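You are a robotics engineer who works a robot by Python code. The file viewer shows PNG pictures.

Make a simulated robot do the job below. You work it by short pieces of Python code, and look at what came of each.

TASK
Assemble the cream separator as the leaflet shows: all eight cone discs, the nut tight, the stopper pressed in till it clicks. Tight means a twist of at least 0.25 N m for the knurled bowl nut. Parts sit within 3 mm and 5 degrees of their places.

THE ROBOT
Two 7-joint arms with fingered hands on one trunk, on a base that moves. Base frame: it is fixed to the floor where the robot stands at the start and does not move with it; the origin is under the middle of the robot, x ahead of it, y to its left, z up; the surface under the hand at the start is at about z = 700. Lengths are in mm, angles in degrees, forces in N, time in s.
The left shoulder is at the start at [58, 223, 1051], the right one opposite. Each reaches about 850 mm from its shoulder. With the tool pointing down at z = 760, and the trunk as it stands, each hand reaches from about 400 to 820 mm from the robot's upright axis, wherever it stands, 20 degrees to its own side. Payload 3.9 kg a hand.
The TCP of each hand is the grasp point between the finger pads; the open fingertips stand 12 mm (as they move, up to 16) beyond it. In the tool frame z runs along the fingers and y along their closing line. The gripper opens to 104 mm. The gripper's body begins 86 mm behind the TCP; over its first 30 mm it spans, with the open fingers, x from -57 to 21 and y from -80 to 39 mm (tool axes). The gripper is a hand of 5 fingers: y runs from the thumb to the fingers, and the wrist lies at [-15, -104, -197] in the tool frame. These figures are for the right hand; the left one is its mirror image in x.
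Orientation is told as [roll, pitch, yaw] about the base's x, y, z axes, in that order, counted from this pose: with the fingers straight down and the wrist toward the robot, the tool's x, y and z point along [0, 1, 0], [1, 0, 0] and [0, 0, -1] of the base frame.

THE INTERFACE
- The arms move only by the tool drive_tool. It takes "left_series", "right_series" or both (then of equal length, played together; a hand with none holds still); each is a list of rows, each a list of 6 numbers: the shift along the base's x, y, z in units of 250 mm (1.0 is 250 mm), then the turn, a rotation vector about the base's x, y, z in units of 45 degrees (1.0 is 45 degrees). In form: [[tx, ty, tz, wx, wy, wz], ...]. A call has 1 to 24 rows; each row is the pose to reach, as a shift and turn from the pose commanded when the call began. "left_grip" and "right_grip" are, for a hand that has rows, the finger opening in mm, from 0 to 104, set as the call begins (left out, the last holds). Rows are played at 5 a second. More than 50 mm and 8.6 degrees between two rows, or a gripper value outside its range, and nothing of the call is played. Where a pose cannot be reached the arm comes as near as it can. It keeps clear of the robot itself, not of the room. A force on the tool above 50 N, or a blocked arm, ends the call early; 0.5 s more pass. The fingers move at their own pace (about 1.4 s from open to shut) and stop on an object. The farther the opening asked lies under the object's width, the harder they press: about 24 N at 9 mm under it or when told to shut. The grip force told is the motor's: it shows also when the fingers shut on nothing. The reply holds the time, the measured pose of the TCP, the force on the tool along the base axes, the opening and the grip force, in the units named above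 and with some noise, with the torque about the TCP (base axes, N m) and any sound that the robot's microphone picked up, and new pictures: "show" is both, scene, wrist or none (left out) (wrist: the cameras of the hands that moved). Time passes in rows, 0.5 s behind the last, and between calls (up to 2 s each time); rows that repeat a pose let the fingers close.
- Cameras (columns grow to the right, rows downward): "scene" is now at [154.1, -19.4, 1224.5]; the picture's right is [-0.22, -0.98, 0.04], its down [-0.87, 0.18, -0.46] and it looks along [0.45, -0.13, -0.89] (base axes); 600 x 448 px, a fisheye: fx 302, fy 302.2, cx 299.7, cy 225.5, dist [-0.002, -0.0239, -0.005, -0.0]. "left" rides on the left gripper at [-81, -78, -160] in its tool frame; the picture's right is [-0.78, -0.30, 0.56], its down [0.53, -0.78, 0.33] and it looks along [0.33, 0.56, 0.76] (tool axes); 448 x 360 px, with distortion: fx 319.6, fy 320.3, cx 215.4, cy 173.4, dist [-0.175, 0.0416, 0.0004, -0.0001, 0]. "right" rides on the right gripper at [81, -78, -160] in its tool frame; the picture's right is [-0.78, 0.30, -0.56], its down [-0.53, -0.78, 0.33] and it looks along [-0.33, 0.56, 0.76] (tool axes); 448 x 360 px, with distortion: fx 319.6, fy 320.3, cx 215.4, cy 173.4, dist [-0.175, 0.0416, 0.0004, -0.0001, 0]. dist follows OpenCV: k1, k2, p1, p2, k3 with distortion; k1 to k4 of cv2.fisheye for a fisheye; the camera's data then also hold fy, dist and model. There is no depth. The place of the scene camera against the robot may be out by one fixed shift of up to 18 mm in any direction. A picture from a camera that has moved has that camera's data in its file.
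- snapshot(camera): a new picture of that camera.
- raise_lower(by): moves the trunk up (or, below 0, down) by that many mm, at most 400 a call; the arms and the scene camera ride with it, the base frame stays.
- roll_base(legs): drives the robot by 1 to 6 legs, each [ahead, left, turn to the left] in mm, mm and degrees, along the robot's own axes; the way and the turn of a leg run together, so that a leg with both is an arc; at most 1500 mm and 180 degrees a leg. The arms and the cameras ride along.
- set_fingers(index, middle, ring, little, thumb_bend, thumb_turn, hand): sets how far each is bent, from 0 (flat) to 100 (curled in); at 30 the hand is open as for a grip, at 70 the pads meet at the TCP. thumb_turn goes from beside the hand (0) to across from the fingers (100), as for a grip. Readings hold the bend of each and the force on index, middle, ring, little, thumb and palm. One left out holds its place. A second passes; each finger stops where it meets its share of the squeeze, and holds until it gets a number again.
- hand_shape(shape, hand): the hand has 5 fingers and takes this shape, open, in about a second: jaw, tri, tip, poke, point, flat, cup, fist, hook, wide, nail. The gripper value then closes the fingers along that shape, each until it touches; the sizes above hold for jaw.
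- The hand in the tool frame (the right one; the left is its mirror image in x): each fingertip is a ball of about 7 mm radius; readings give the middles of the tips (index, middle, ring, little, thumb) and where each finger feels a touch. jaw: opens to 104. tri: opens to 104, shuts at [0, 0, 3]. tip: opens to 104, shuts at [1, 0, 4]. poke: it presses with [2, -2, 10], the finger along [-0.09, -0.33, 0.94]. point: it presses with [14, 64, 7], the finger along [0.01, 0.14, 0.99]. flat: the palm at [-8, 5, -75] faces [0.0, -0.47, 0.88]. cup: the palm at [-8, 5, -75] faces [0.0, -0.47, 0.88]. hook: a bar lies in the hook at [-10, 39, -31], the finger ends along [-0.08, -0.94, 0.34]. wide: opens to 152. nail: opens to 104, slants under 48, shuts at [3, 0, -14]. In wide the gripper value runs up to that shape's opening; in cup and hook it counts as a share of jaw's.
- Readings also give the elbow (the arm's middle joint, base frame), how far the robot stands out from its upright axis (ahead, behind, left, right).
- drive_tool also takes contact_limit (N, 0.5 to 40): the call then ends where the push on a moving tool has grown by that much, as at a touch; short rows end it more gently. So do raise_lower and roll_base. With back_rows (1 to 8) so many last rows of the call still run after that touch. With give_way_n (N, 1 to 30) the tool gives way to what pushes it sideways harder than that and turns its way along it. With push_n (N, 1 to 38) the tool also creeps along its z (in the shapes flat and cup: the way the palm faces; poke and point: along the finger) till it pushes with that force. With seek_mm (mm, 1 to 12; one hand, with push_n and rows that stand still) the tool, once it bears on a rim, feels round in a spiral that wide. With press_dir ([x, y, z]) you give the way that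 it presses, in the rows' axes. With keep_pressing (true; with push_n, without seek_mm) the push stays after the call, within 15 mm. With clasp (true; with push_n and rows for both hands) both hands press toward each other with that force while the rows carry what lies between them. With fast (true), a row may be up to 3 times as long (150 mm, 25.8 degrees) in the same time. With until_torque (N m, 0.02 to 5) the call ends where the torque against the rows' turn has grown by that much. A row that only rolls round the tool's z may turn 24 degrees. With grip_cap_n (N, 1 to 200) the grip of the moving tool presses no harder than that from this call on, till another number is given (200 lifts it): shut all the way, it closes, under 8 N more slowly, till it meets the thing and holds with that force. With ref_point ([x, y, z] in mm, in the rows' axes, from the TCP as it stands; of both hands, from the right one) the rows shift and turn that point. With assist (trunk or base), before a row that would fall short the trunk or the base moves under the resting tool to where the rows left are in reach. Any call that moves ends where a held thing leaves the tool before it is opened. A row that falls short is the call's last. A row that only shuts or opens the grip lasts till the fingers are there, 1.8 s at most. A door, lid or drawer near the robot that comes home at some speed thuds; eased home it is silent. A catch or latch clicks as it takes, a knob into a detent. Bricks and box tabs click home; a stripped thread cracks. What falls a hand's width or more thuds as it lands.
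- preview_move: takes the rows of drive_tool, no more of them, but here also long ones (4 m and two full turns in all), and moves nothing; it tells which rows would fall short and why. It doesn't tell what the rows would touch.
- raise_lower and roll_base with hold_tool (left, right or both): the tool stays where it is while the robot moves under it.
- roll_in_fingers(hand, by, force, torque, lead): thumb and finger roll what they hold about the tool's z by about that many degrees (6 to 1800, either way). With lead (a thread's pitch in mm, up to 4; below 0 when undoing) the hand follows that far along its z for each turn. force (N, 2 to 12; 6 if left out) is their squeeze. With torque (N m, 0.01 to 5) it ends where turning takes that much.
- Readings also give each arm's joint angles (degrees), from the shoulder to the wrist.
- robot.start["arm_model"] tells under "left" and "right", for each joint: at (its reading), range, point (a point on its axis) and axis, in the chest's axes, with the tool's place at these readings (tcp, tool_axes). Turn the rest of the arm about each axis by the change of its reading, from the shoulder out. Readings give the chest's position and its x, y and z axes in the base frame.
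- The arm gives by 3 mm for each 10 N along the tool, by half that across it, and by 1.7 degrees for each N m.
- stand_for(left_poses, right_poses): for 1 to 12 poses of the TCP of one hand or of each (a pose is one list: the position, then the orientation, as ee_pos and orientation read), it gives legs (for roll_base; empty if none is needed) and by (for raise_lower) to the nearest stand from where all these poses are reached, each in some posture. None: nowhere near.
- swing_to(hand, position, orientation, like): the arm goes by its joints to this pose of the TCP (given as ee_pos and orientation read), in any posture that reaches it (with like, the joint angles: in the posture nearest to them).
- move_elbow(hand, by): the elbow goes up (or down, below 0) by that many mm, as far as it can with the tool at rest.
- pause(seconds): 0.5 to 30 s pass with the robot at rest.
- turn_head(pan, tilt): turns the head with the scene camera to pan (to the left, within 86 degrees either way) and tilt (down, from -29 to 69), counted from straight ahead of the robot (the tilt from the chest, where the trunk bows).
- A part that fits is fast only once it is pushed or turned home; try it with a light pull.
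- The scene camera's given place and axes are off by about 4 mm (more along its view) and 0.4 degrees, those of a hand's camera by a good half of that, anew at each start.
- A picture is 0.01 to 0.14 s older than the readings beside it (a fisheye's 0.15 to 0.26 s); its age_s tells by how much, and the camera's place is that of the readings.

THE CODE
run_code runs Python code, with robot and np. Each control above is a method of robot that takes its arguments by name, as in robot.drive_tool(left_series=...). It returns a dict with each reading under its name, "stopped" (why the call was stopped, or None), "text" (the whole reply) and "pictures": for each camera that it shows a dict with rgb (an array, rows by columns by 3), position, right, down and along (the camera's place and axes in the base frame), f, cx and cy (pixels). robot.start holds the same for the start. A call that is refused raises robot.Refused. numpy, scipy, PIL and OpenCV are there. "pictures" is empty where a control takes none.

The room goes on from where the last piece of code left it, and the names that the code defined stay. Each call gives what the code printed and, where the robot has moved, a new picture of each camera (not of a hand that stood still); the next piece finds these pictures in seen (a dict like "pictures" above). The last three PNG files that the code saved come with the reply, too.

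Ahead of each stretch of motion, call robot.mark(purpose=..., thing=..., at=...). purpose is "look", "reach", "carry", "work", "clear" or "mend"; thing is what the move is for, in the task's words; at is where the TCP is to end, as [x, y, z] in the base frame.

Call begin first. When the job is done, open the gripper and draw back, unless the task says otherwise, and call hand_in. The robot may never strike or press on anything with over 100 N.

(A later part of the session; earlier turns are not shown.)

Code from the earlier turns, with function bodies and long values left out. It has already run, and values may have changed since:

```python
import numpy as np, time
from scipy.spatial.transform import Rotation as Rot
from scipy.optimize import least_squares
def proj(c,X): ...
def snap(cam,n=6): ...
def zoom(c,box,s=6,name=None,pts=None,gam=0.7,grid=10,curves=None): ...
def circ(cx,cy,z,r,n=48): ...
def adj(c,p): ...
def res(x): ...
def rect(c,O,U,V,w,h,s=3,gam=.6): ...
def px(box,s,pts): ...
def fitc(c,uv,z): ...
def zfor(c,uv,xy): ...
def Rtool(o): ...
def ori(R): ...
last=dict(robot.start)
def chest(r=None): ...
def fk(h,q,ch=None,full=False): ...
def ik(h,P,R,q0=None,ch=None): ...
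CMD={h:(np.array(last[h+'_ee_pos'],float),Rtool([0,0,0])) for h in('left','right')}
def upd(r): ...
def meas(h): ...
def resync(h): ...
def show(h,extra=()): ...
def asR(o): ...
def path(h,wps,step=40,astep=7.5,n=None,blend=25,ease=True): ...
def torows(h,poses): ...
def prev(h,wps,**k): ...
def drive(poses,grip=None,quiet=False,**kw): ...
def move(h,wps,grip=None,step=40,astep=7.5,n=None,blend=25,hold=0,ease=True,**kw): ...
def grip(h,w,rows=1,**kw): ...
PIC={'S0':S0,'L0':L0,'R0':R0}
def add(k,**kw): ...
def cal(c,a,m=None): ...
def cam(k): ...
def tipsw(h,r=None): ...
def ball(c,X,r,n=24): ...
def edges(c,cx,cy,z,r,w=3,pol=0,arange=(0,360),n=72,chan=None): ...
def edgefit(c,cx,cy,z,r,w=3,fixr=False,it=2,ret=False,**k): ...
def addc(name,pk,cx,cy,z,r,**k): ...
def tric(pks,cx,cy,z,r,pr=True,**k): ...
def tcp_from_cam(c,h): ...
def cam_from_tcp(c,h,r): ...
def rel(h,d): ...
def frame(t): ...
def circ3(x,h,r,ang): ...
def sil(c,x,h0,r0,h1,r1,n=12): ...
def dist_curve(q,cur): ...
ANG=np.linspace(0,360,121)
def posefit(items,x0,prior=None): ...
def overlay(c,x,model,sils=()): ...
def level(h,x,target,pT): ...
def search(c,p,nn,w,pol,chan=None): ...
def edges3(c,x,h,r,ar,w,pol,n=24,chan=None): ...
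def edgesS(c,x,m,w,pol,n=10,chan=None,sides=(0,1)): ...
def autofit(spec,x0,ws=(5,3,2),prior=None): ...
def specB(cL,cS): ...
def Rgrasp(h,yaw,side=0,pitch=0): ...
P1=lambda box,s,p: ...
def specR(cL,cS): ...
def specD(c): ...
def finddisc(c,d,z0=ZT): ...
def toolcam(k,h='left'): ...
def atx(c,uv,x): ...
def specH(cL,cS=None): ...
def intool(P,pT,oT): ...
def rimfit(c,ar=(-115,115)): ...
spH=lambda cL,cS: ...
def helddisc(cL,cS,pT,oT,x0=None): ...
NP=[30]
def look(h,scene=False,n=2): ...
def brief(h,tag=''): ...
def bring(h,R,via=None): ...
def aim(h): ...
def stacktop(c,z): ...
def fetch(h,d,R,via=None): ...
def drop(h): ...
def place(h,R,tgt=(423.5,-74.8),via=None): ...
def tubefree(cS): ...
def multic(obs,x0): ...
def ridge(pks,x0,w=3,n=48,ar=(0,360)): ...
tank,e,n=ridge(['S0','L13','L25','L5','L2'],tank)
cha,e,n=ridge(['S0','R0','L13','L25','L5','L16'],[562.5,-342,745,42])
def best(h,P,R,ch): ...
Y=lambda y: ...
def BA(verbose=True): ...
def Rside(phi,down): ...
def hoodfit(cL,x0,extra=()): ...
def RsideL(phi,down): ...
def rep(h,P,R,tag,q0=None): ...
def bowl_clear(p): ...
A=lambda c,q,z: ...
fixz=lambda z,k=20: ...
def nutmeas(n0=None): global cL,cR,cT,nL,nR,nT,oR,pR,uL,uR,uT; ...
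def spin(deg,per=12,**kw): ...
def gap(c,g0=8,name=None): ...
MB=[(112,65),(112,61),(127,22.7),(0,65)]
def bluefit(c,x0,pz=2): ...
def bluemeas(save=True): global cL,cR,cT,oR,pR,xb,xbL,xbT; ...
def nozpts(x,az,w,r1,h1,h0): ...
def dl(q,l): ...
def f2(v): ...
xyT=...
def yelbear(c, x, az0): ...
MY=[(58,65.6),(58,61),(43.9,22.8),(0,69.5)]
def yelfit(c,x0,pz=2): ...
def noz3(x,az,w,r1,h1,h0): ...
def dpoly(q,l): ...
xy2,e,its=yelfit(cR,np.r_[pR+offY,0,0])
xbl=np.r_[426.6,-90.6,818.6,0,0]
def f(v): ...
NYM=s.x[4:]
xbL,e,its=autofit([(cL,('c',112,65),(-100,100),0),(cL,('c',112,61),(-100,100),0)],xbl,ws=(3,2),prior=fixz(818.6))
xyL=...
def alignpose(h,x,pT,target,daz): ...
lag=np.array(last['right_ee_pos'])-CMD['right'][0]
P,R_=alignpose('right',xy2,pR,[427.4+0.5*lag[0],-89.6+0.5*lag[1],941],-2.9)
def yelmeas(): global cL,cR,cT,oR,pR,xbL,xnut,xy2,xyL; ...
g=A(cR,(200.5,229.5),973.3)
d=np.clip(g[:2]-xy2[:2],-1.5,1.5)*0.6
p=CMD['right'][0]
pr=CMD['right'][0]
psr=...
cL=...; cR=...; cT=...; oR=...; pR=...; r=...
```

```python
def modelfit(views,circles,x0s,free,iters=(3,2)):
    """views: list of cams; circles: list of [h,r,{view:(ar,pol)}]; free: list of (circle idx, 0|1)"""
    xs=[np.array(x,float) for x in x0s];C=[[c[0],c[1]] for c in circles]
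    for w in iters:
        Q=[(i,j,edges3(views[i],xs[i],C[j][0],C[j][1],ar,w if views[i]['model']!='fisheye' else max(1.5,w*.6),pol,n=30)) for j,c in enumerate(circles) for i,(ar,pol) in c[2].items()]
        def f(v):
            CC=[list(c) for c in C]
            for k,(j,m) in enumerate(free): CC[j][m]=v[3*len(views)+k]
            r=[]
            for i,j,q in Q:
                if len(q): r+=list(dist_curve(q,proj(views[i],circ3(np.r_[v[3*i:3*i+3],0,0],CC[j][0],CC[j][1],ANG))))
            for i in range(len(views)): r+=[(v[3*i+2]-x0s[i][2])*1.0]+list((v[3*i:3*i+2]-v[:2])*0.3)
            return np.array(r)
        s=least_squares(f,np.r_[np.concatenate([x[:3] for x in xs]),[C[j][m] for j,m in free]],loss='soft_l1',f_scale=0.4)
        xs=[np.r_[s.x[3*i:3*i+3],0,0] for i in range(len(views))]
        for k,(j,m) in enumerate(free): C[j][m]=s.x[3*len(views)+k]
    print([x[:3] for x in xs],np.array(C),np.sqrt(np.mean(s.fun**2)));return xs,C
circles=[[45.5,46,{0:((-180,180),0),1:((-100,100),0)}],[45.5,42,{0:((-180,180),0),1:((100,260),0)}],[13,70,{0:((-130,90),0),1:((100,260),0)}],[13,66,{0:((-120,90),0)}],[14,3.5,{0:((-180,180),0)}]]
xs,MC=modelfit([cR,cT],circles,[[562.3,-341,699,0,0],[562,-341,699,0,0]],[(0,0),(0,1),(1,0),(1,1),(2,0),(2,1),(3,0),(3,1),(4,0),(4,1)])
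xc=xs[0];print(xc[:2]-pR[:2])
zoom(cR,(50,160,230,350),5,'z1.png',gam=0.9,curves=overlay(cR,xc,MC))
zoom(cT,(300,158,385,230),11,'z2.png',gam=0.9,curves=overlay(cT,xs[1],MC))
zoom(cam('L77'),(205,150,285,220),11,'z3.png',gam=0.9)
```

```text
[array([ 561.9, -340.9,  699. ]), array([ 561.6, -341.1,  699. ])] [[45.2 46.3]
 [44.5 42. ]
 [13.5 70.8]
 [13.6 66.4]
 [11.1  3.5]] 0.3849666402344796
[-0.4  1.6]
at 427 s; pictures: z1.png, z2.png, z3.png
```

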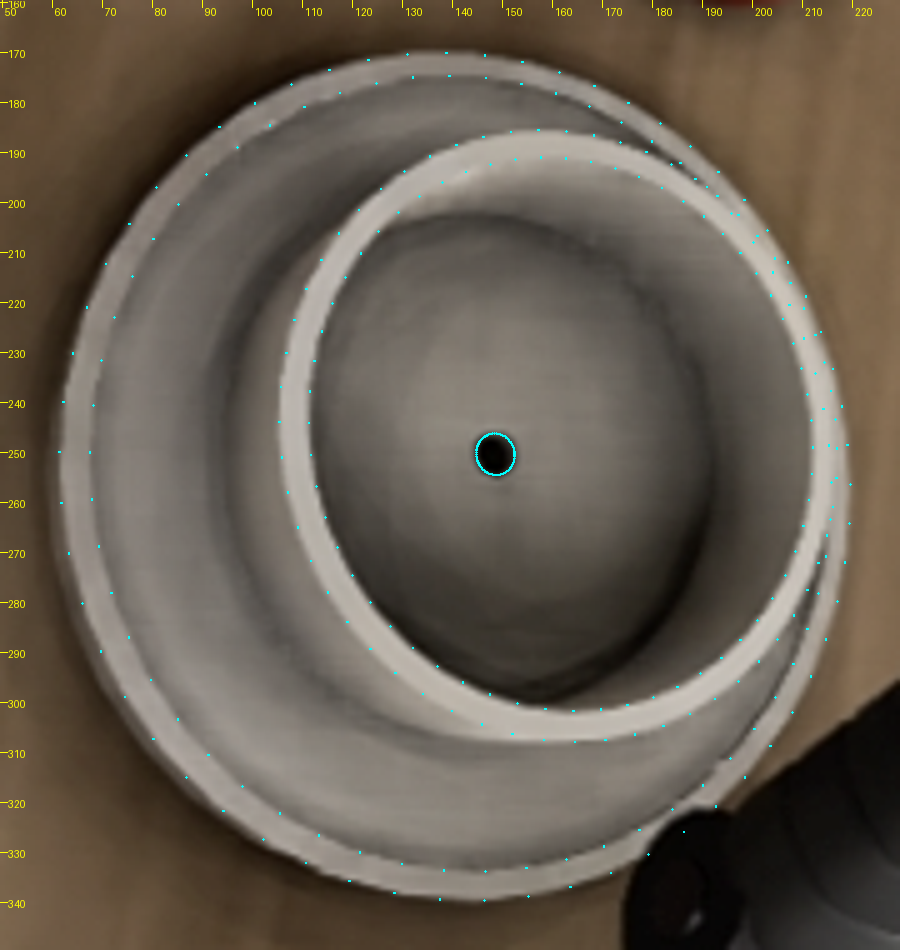

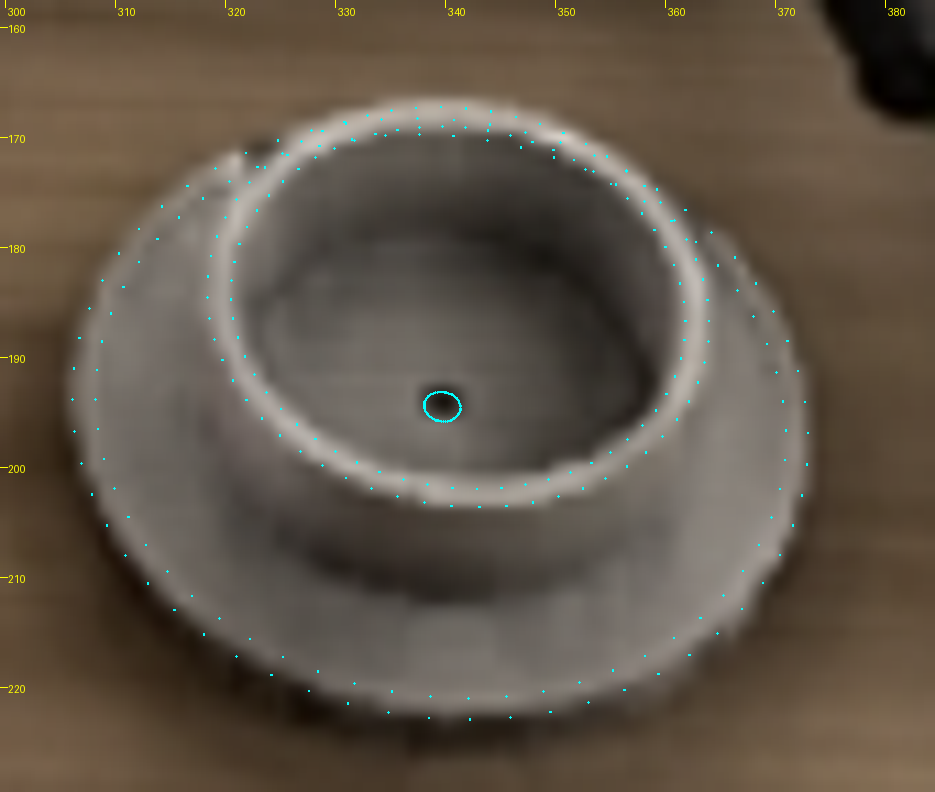

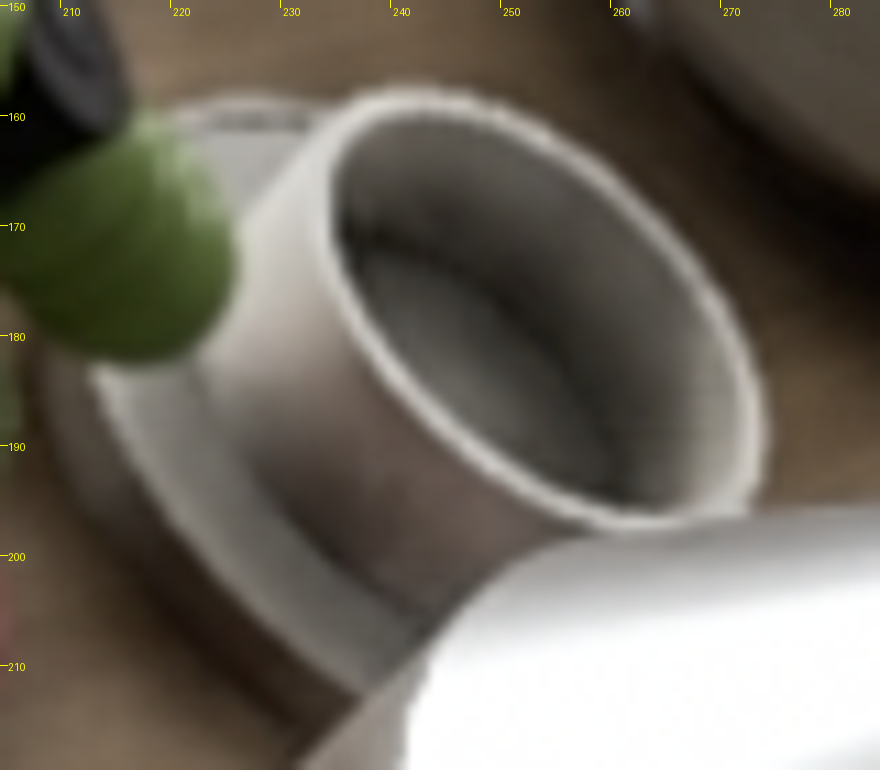

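```python
lag=np.array(last['right_ee_pos'])-CMD['right'][0];p=CMD['right'][0]
tg=np.r_[p[:2]+(xc[:2]-pR[:2])+0.5*lag[:2],731.];print(tg)
r=move('right',[([tg[0],tg[1],778],None),([tg[0],tg[1],760],None)],grip=114,n=3,quiet=True,ease=False);brief('right')
r=move('right',[(tg,None)],n=3,ease=False,contact_limit=3,quiet=True);brief('right');print(last['right_fingertips'])
def chfit(c,x0):
    return autofit([(c,('c',45.2,46.3),(-120,70),0),(c,('c',44.5,42),(-140,70),0),(c,('c',13.5,70.8),(-80,50),0),(c,('c',11.1,3.5),(-180,180),0)],x0,ws=(4,2.5,2),prior=lambda x:[(x[2]-x0[2])*.1,x[3]*.05,x[4]*.05])
cR,_,pR,oR=look('right');xc1,e,its=chfit(cR,xc);print(xc1,e,xc1[:3]-pR)
if not r['stopped'] and np.linalg.norm(xc1[:2]-pR[:2])<4:
    r=grip('right',0,rows=2,grip_cap_n=16,quiet=True);brief('right','grip')
    if last['right_finger forces'][4]<11: upd(robot.pause(seconds=0.7));brief('right','wait')
    print(last['right_touch'],last['right_fingertips'],last['right_finger_force'])
```

```text
[ 561.3 -340.9  731. ]
 t 430.5 [559.1, -341.9, 760.0] F [0.1, 0.2, 0.6] w 116.3 ff [0.0, 0.0, 0.0, 0.0, 0.0, 0.0]  
 t 432.2 [558.9, -342.1, 731.1] F [-0.1, 0.3, -0.8] w 114.2 ff [0.0, 0.0, 0.0, 0.0, 0.1, 0.0]  
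[[5.4, 63.2, 0.3], [-11.3, 64.7, 1.9], [-27.2, 65.1, -2.6], [-43.7, 62.0, -22.5], [-0.1, -64.8, -0.7]]
[ 561.5 -340.7  700.6   -0.3   -0.2] 0.37953133864781974 [  2.7  -0.2 -30.9]
grip t 435.4 [559.2, -342.0, 731.6] F [-0.4, -1.2, 2.5] w 90.3 ff [9.4, 5.9, 0.0, 0.0, 17.3, 0.0]  
[[6.7, 45.4, -11.3], [-11.3, 45.2, 3.7], None, None, [0.4, -46.2, -13.1]] [[6.0, 49.5, 3.7], [-11.4, 49.1, 3.2], [-27.3, 45.5, 0.3], [-42.8, 59.2, -20.5], [-0.2, -53.4, 3.2]] 15.6
at 436 s; pictures: scene, right
```

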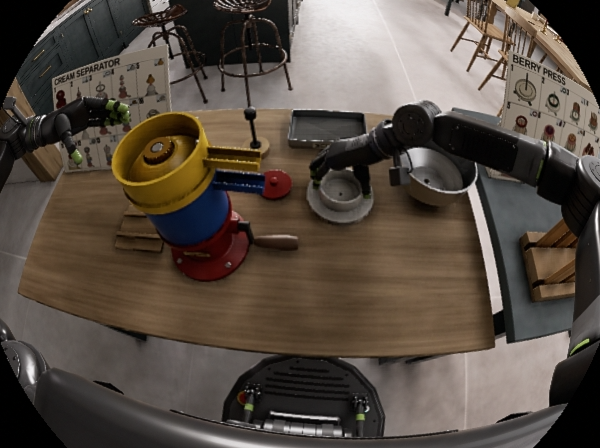

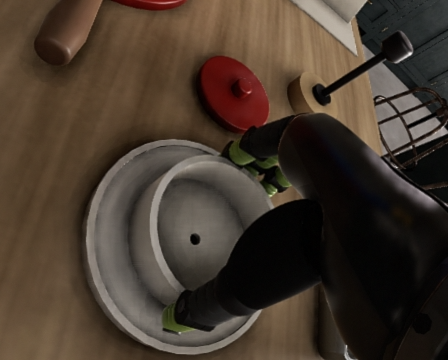

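```python
robot.mark(purpose='carry',thing='float chamber',at=[426,-90,1002])
p=CMD['right'][0]
r=move('right',[(p+[0,0,34],None)],n=3,quiet=True);brief('right','lift')
cR,_,pR,oR=look('right');xc1,e,its=chfit(cR,np.r_[pR+[2.5,-0.2,-31.5],0,0]);print(xc1,e,xc1[:3]-pR,oR)
if np.hypot(*xc1[3:5])<5 and e<0.7 and not r['stopped']:
    P,R_=alignpose('right',xc1,pR,[426.3,-90.3,996],0);print(P,ori(R_))
    wr=[([556,-337,900],None),([522,-282,1030],R_),(P+[0,0,3],None)]
    pv=prev('right',wr,step=34,blend=45)
    if 'every row is in reach' in pv['text']:
        r=move('right',wr,step=34,blend=45,quiet=True);brief('right','over')
def chmeas(off=None):
    global cR,cL,cT,pR,oR,xc2,xyR,xyL,xcL,xyT,xcT
    cR,_,pR,oR=look('right');cL,_,pT,oT=look('left');k='T%d'%NP[0];PIC[k]=snap('scene',3);cT=cam(k)
    xc2,e,its=chfit(cR,np.r_[pR+OFFC,0,0]);print('R cha',xc2,round(e,2),xc2[:3]-pR,oR,CMD['right'][0],last['right_ee_pos'])
    xY=np.r_[426,-90.3,921.5,0,0]
    try:
        xyR,e,its=autofit([(cR,('c',0,69.5),(-60,20),0),(cR,('c',58,65.6),(-40,30),0)],xY,ws=(4,2),prior=fixz(921.5));print('R yel',xyR,round(e,2))
    except Exception as ex: print(ex)
    xyL,e,its=autofit([(cL,('c',0,69.5),(-85,85),0),(cL,('s',18,65.6,42,65.6),None,0)],xY,ws=(4,2),prior=lambda x:[(x[1]+90.3)*5,x[3]*20,x[4]*20]);print('L yel',xyL,round(e,2))
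    xcL,e,its=autofit([(cL,('c',0,70.8),(-85,85),0),(cL,('c',13.5,70.8),(-85,85),0)],xc2,ws=(4,2),prior=lambda x:[(x[1]-xc2[1])*5,(x[3]-xc2[3])*.3,(x[4]-xc2[4])*.3]);print('L cha',xcL,round(e,2))
    xyT,e,its=autofit([(cT,('c',0,69.5),(-80,50),0),(cT,('s',18,65.6,42,65.6),None,0)],xY,ws=(4,2),prior=fixz(921.5));print('T yel',xyT,round(e,2))
    xcT,e,its=autofit([(cT,('c',0,70.8),(-85,85),0),(cT,('c',45.2,46.3),(-180,180),0)],xc2,ws=(4,2),prior=lambda x:[(x[2]-xc2[2])*5,(x[3]-xc2[3])*1,(x[4]-xc2[4])*1]);print('T cha',xcT,round(e,2))
    MCC=[(45.2,46.3),(13.5,70.8),(0,70.8)]
    zoom(cR,(0,110,300,360),4,'z1.png',gam=0.6,curves=overlay(cR,xc2,MCC)+overlay(cR,xyR,MY[:1]+MY[3:]))
    zoom(cT,(80,50,290,250),5,'z2.png',gam=0.6,curves=overlay(cT,xcT,MCC)+overlay(cT,xyT,MY[:1]+MY[3:]))
    zoom(cL,(240,90,448,340),4,'z3.png',gam=0.6,curves=overlay(cL,xcL,MCC)+overlay(cL,xyL,MY[:1]+MY[3:]))
OFFC=xc1[:3]-pR
chmeas()
```

```text
lift t 436.8 [560.9, -341.3, 764.1] F [-0.2, 0.3, -1.0] w 90.8 ff [9.8, 6.4, 0.4, 0.0, 17.0, 0.1]  
[ 563.8 -340.   730.8   -0.2   -0.3] 0.5472845837585075 [  2.8  -0.2 -32. ] [ 0.1 -0.3 80. ]
[ 424.   -91.  1030.2] [ 0.2  0.4 80. ]
every row is in reach
right fingertips at the last pose, as now bent (base frame): [[426.0, -41.0, 1029.0], [443.0, -45.0, 1029.0], [459.0, -52.0, 1033.0], [476.0, -41.0, 1053.0], [414.0, -144.0, 1030.0]]
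over t 442.4 [422.8, -92.1, 1031.9] F [0.1, 0.2, -1.8] w 89.3 ff [8.7, 6.4, 0.2, 0.1, 15.7, 0.0]  
R cha [423.8 -92.1 999.2   1.4  -0.7] 0.62 [  1.3  -0.3 -31.8] [ 0.4 -0.2 80. ] [ 424.   -91.  1033.2] [422.8, -92.1, 1031.9]
R yel [425.1 -90.1 921.5   0.    0. ] 0.98
L yel [424.8 -90.3 923.1  -0.    0. ] 0.47
L cha [423.4 -92.1 999.9   1.7  -0.6] 0.67
T yel [424.8 -89.8 921.5   0.    0. ] 0.43
T cha [423.6 -91.7 999.2   1.3  -0.3] 0.4
at 443 s; pictures: scene, right, z1.png, z2.png, z3.png
```

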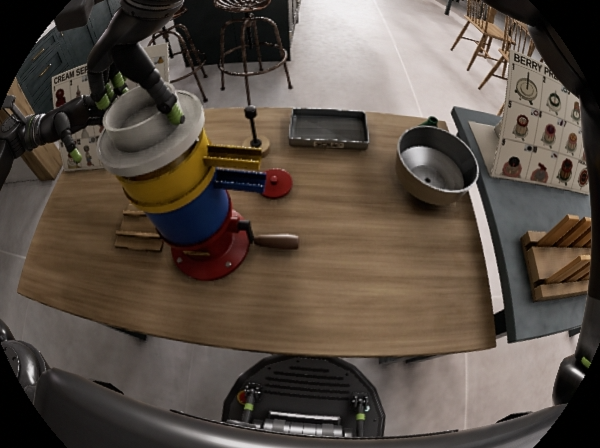

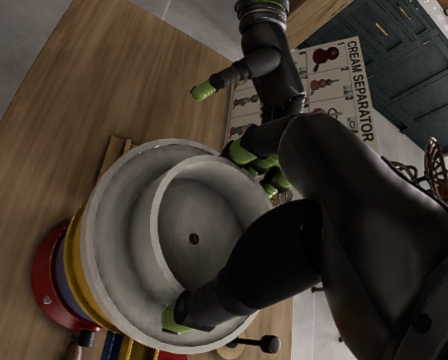

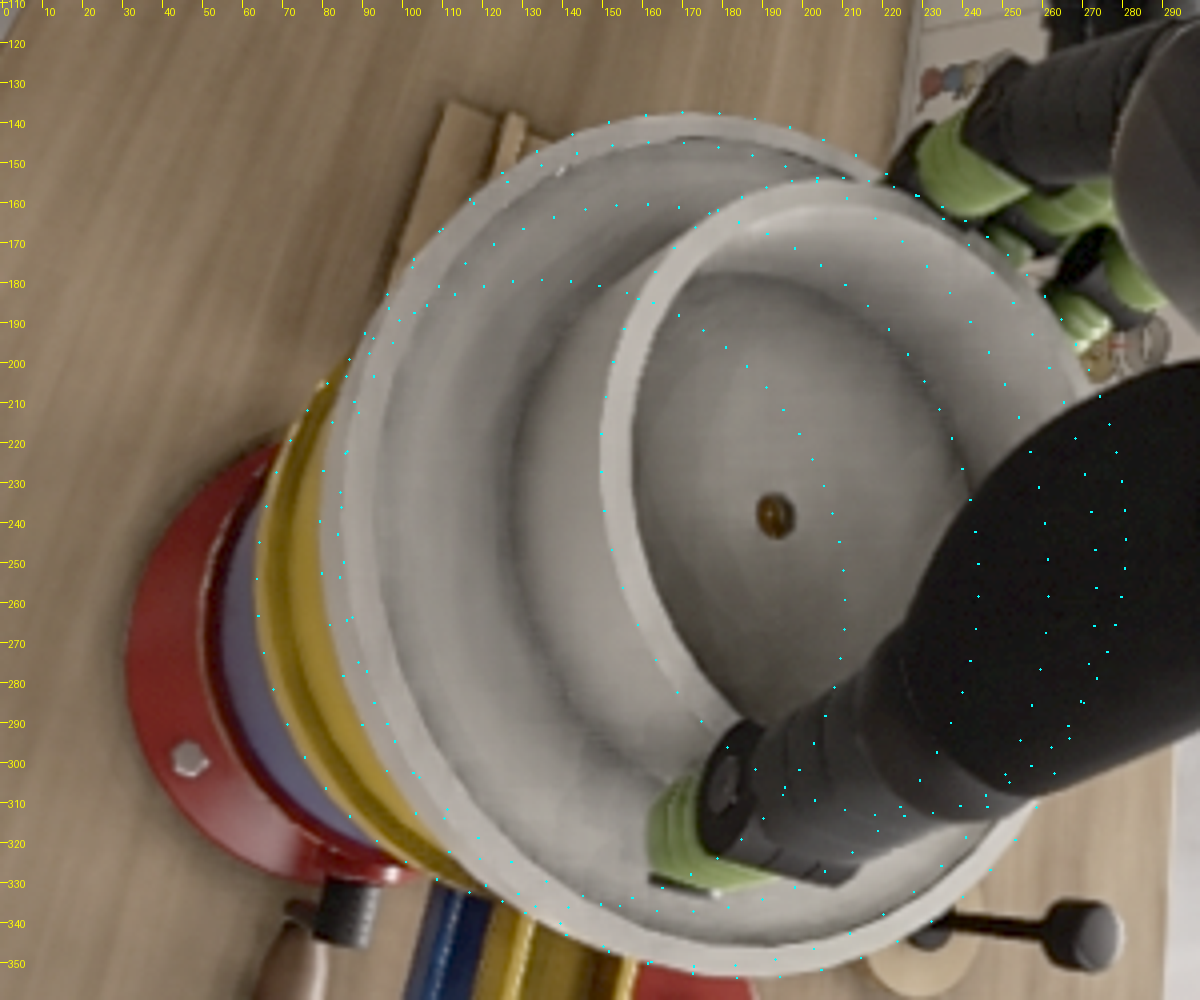

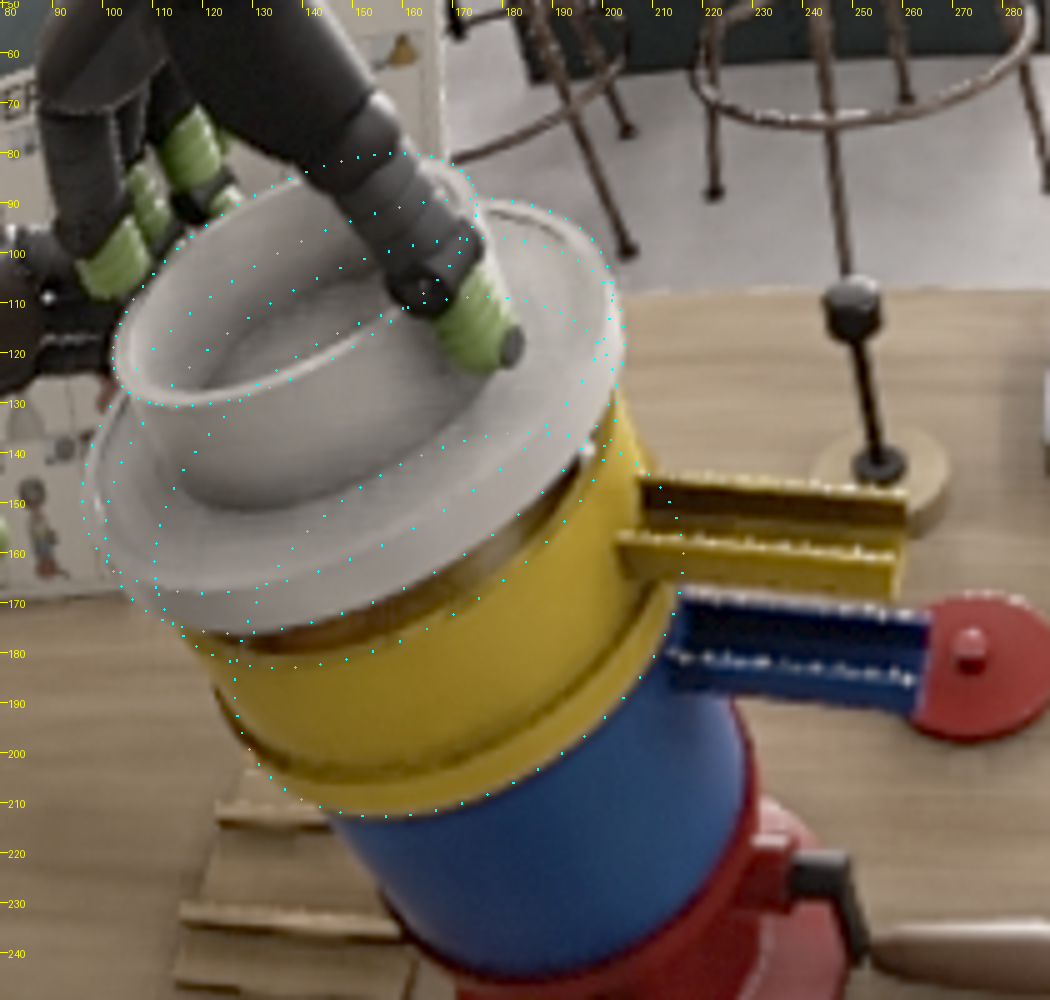

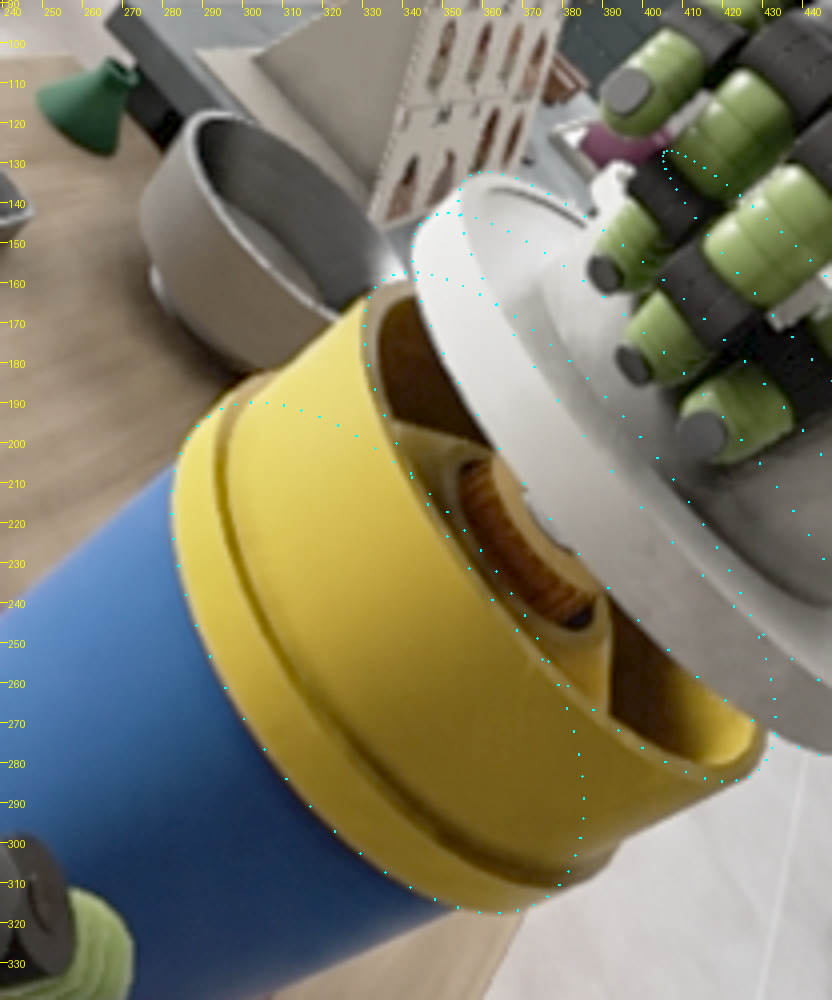

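```python
lag=np.array(last['right_ee_pos'])-CMD['right'][0]
P,R_=alignpose('right',xc2,pR,[425.1+0.3*lag[0],-90.1+0.3*lag[1],986],0);print(P,ori(R_))
r=move('right',[(P,R_)],n=3,ease=False,quiet=True);brief('right')
chmeas()
d=np.mean([xyR[:2]-xc2[:2],xyT[:2]-xcT[:2],xyL[:2]-xcL[:2]],0);print('d',d)
if np.linalg.norm(d)<2.2:
    p=CMD['right'][0];d=d*0.8
    r=move('right',[(p+[d[0],d[1],-3],None),(p+[d[0],d[1],-24],None)],n=7,ease=False,contact_limit=5,quiet=True);brief('right');print(last['right_wrist_torque'])
    chmeas()
```

```text
[ 424.1  -89.  1020. ] [-1.4  0.7 80. ]
 t 446.4 [422.7, -89.9, 1019.8] F [0.2, 0.6, -1.2] w 90.2 ff [8.8, 6.1, 0.0, 0.1, 15.2, 0.1]  
R cha [426.9 -90.7 986.6  -0.8   0.7] 0.52 [  2.5  -1.8 -31.9] [-1.3  0.7 80.1] [ 424.1  -89.  1020. ] [422.7, -89.9, 1019.8]
R yel [426.2 -90.4 921.5  -0.   -0. ] 0.7
L yel [424.7 -90.3 923.1  -0.    0. ] 0.3
L cha [424.7 -90.7 988.1  -0.4   0.9] 0.61
T yel [424.7 -89.7 921.5   0.    0. ] 0.37
T cha [425.2 -90.6 986.6  -0.8   0.5] 0.42
d [-0.4  0.6]
 t 451.2 [423.8, -89.4, 1003.3] F [-0.1, -0.6, 1.5] w 90.1 ff [9.7, 6.0, 0.1, 0.0, 15.1, 0.0] stopped in row 7 (right hand): the force on the tool changed by as much as was asked; the commanded pose now lies on the row's line, as far along as the tool got 
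[0.13, -0.01, -0.01]
R cha [426.1 -89.2 970.8  -0.3   0.1] 0.46 [  2.4  -1.6 -32.1] [-1.3  0.2 79.9] [ 423.8  -89.4 1003.3] [423.8, -89.4, 1003.3]
R yel [425.9 -89.2 921.5   0.    0. ] 0.71
L yel [424.7 -90.3 923.   -0.    0. ] 0.56
L cha [425.1 -89.3 972.8  -0.1   0.1] 0.66
T yel [424.8 -90.  921.5  -0.    0. ] 0.48
T cha [425.2 -90.3 970.8  -0.2   0.3] 0.47
at 452 s; pictures: scene, right, z1.png, z2.png, z3.png
```

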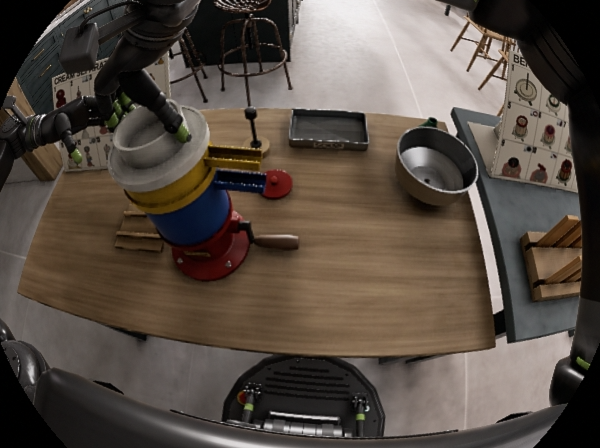

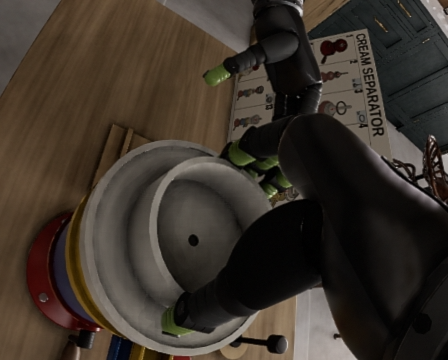

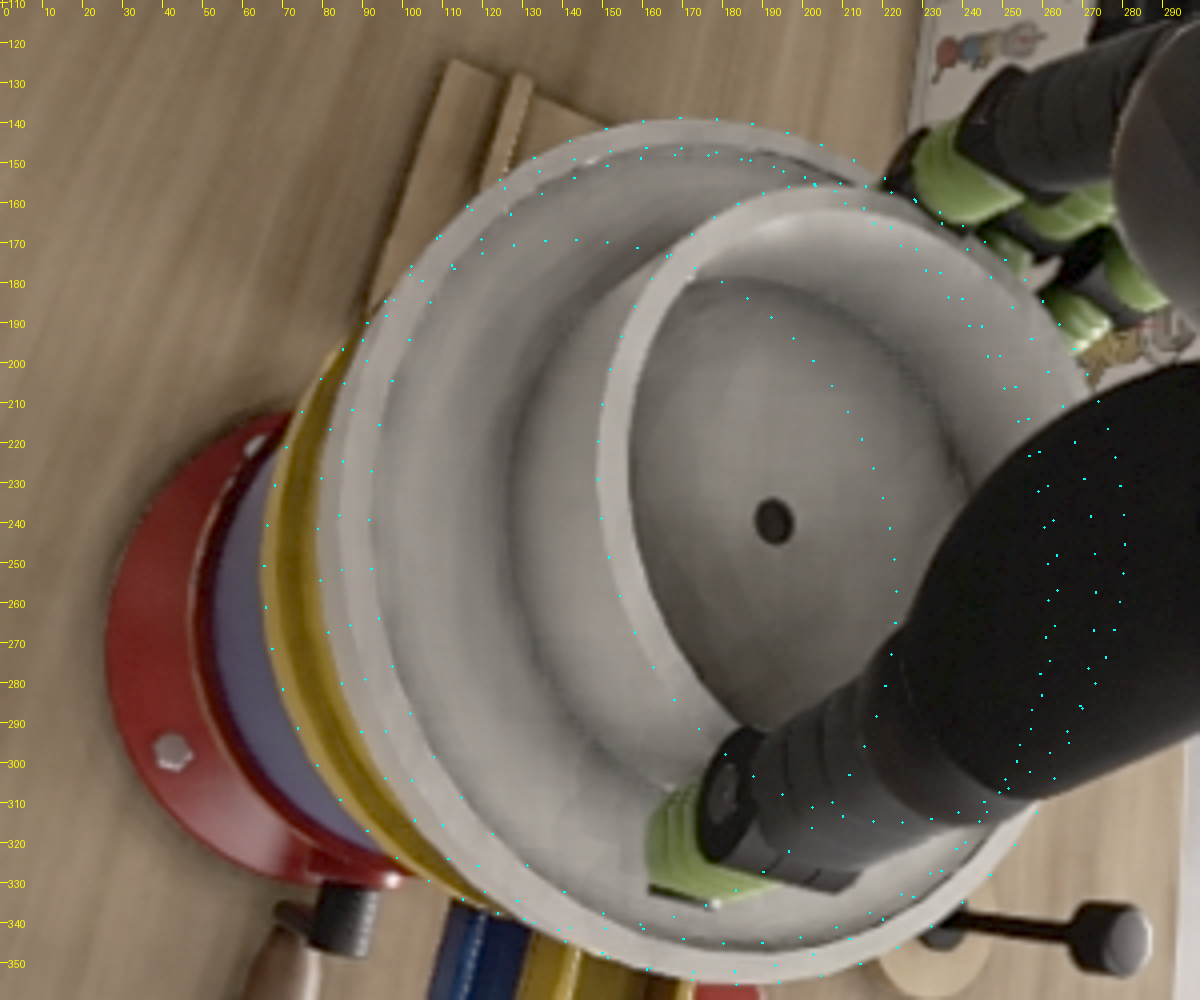

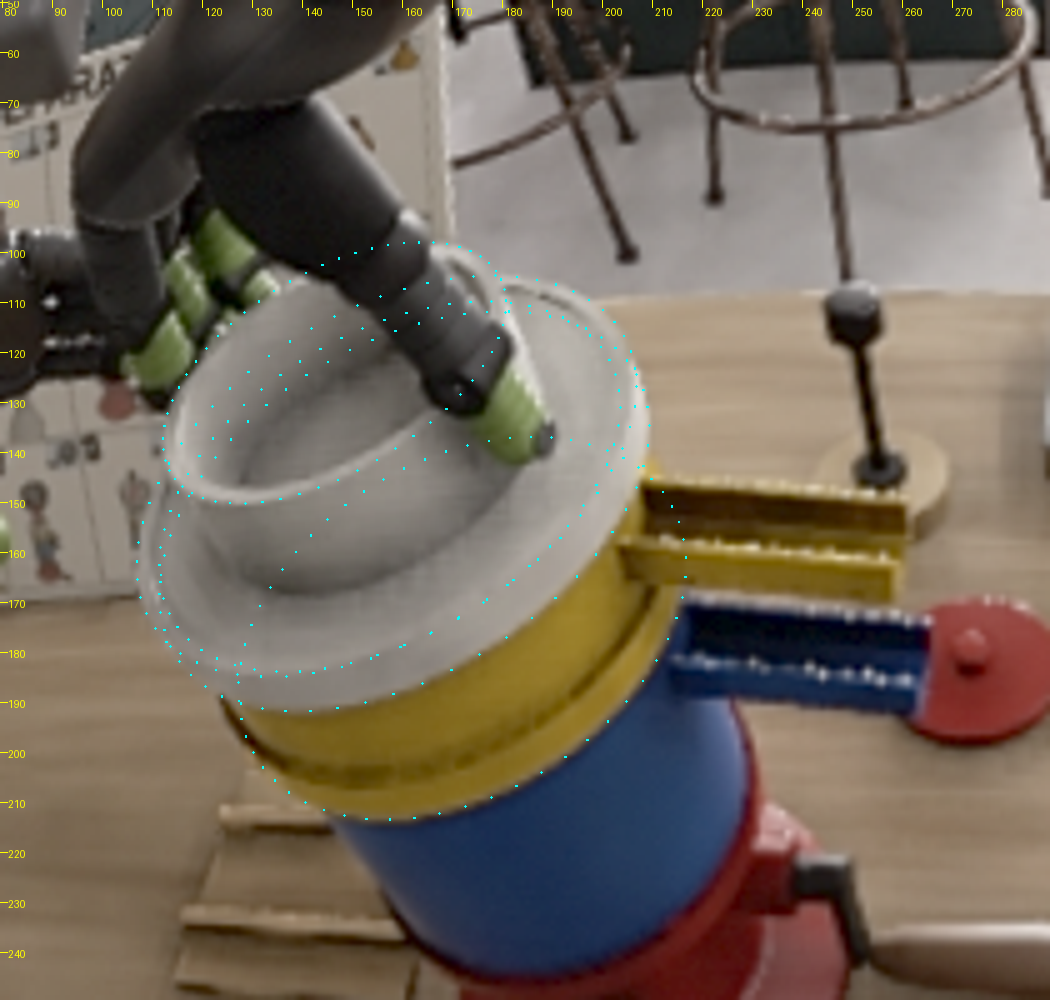

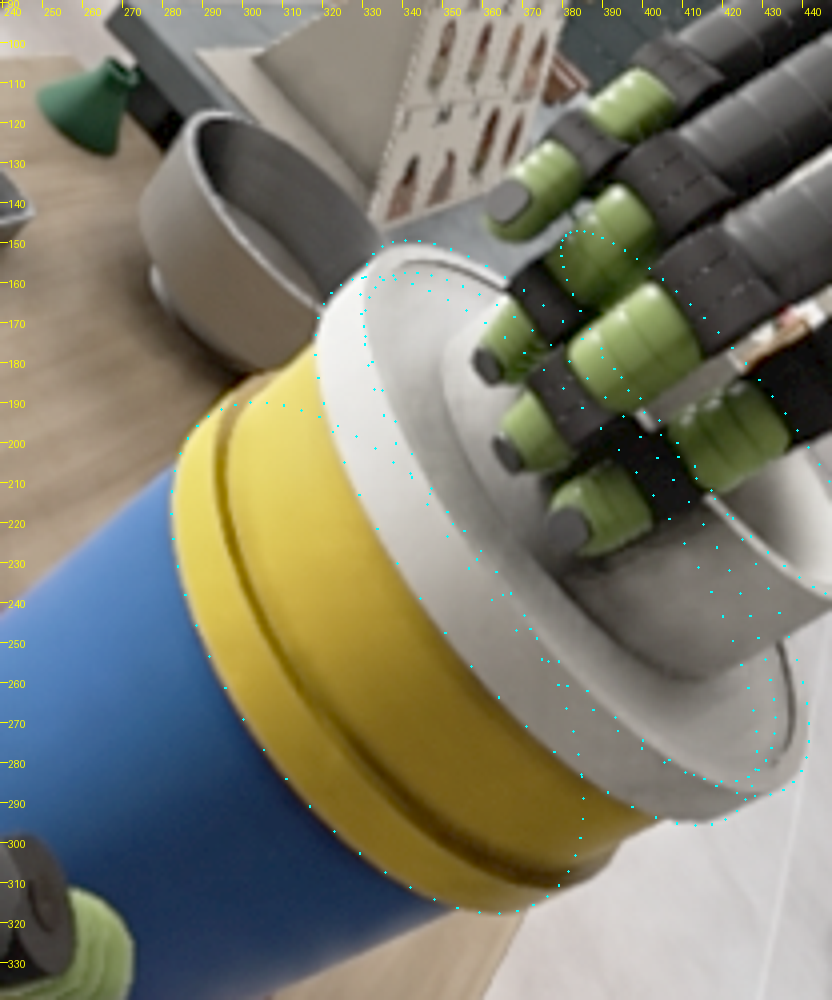

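```python
c78,c79=cam('R78'),cam('R79')
zoom(c78,(0,215,150,360),6,'z1.png',gam=0.6,curves=overlay(c78,np.r_[575.8,-199.1,699,0,0],[(0,38),(13,38),(13,6.5),(25.9,6.5)]))
zoom(cT,(385,110,490,215),9,'z2.png',gam=0.7,curves=overlay(cT,np.r_[621,-540,699,0,0],[(100,91),(100,87),(15,8),(0,50)]))
zoom(cam('L100') if 'L100' in PIC else cam('L77'),(262,105,352,195),10,'z3.png',gam=0.6)
print([k for k in PIC if k[0]=='L'][-25:],tank)
```

```text
['L77', 'L80', 'L82', 'L84', 'L86', 'L88', 'L90', 'L91', 'L93', 'L94', 'L97', 'L98', 'L101', 'L104', 'L107', 'L109', 'L111', 'L113', 'L126', 'L128', 'L130', 'L132', 'L136', 'L138', 'L140'] [ 621.1 -539.7  799.    90.7]
at 452 s; pictures: z1.png, z2.png, z3.png
```

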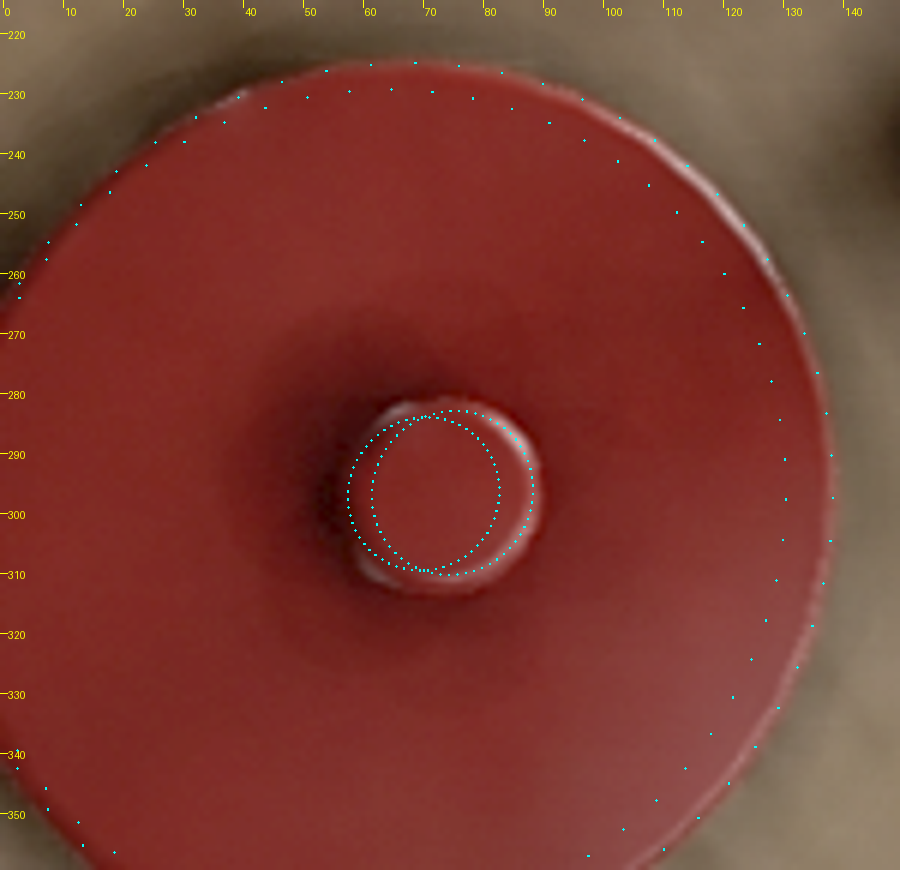

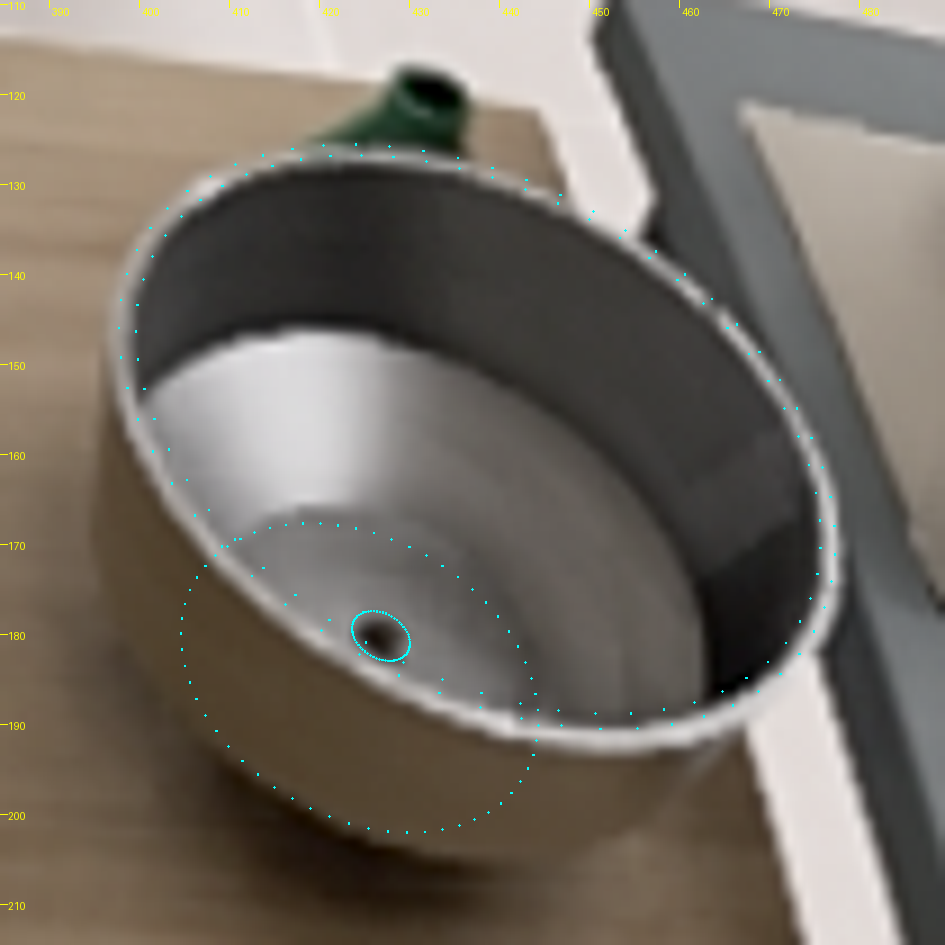

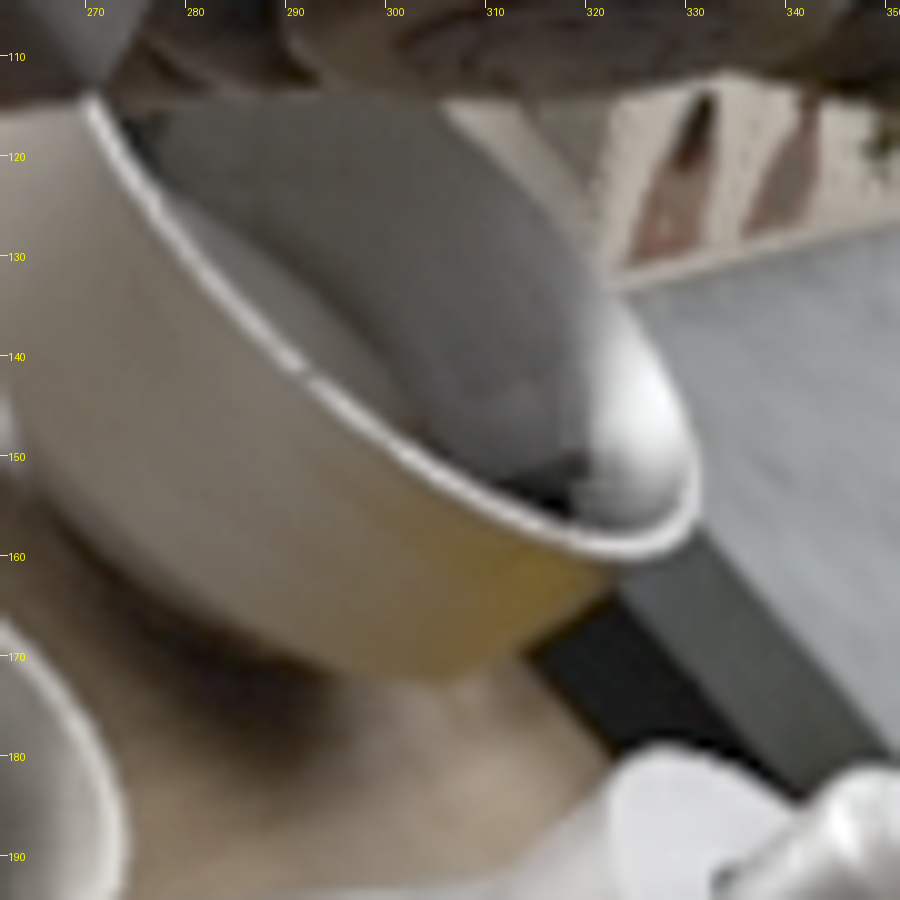

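```python
robot.mark(purpose='reach',thing='red float',at=[576,-199,724])
pr=CMD['right'][0]
psr=[CMD['right']]*3+path('right',[(pr+[0,0,42],None),([545,-175,1042],Y(88)),([578,-201,930],Y(90)),([576,-199.5,790],Y(90))],n=14,blend=25)
r=robot.preview_move(right_series=torows('right',psr));print(r['text'][:700])
print([ (round(np.linalg.norm(b[0]-a[0])),round(np.degrees(Rot.from_matrix(b[1]@a[1].T).magnitude()))) for a,b in zip(psr[:-1],psr[1:])])
def sep_clear(p,top=1017):
    r=np.hypot(p[0]-426,p[1]+90.3);d1=np.hypot(max(r-71,0),max(p[2]-985,0));d2=np.hypot(max(r-47,0),max(p[2]-top,0))
    d3=np.linalg.norm([max(abs(p[0]-430)-15,0),max(-228-p[1],p[1]+150,0),max(p[2]-962,890-p[2],0)]);return min(d1,d2,d3)
HP=np.array([[6,68,3],[-11,68,3],[-28,68,0],[-43,62,-19],[0,-68,2],[0,-55,-50],[0,65,-45],[-43,55,-55],[81,-78,-160],[-15,-104,-197]]);HR_=np.array([10,10,10,10,11,18,12,12,35,55])
print([round(min(sep_clear(P+R@t)-rr for t,rr in zip(HP,HR_))) for P,R in psr])
if 'every row is in reach' in r['text']:
    r=drive({'right':psr},{'right':122},quiet=True);brief('right');print(last['right_joint angles'],last['right_elbow'])
    upd(robot.hand_shape(shape='tip',hand='right'))
    cR,_,pR,oR=look('right');print(pR,oR)
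    zoom(cR,(70,180,230,320),6,'z1.png',gam=0.7,curves=overlay(cR,np.r_[575.8,-199.1,699,0,0],[(0,38),(13,38),(13,7.3),(25.9,7.3)]))
```

```text
every row is in reach
right fingertips at the last pose, as now bent (base frame): [[569.0, -150.0, 785.0], [586.0, -151.0, 786.0], [602.0, -154.0, 790.0], [618.0, -140.0, 811.0], [575.0, -254.0, 787.0]]
[(0, 0), (0, 0), (17, 0), (25, 1), (32, 2), (35, 2), (35, 2), (31, 2), (31, 1), (35, 1), (35, 1), (34, 0), (35, 0), (35, 0), (35, 0), (17, 0)]
[5, 5, 5, 10, 17, 16, 21, 38, 53, 50, 56, 66, 71, 69, 47, 36, 35]
 t 457.4 [573.7, -196.9, 789.4] F [-0.3, -0.7, 1.0] w 123.7 ff [0.2, 0.0, 0.1, 0.1, 0.0, 0.1]  
[96.1, 6.4, -94.7, 66.0, 110.6, -52.9, -38.5] [420.4, -553.9, 1023.9]
[ 574.7 -195.7  789.7] [ 0.2  0.1 89.9]
at 459 s; pictures: scene, right, z1.png
```

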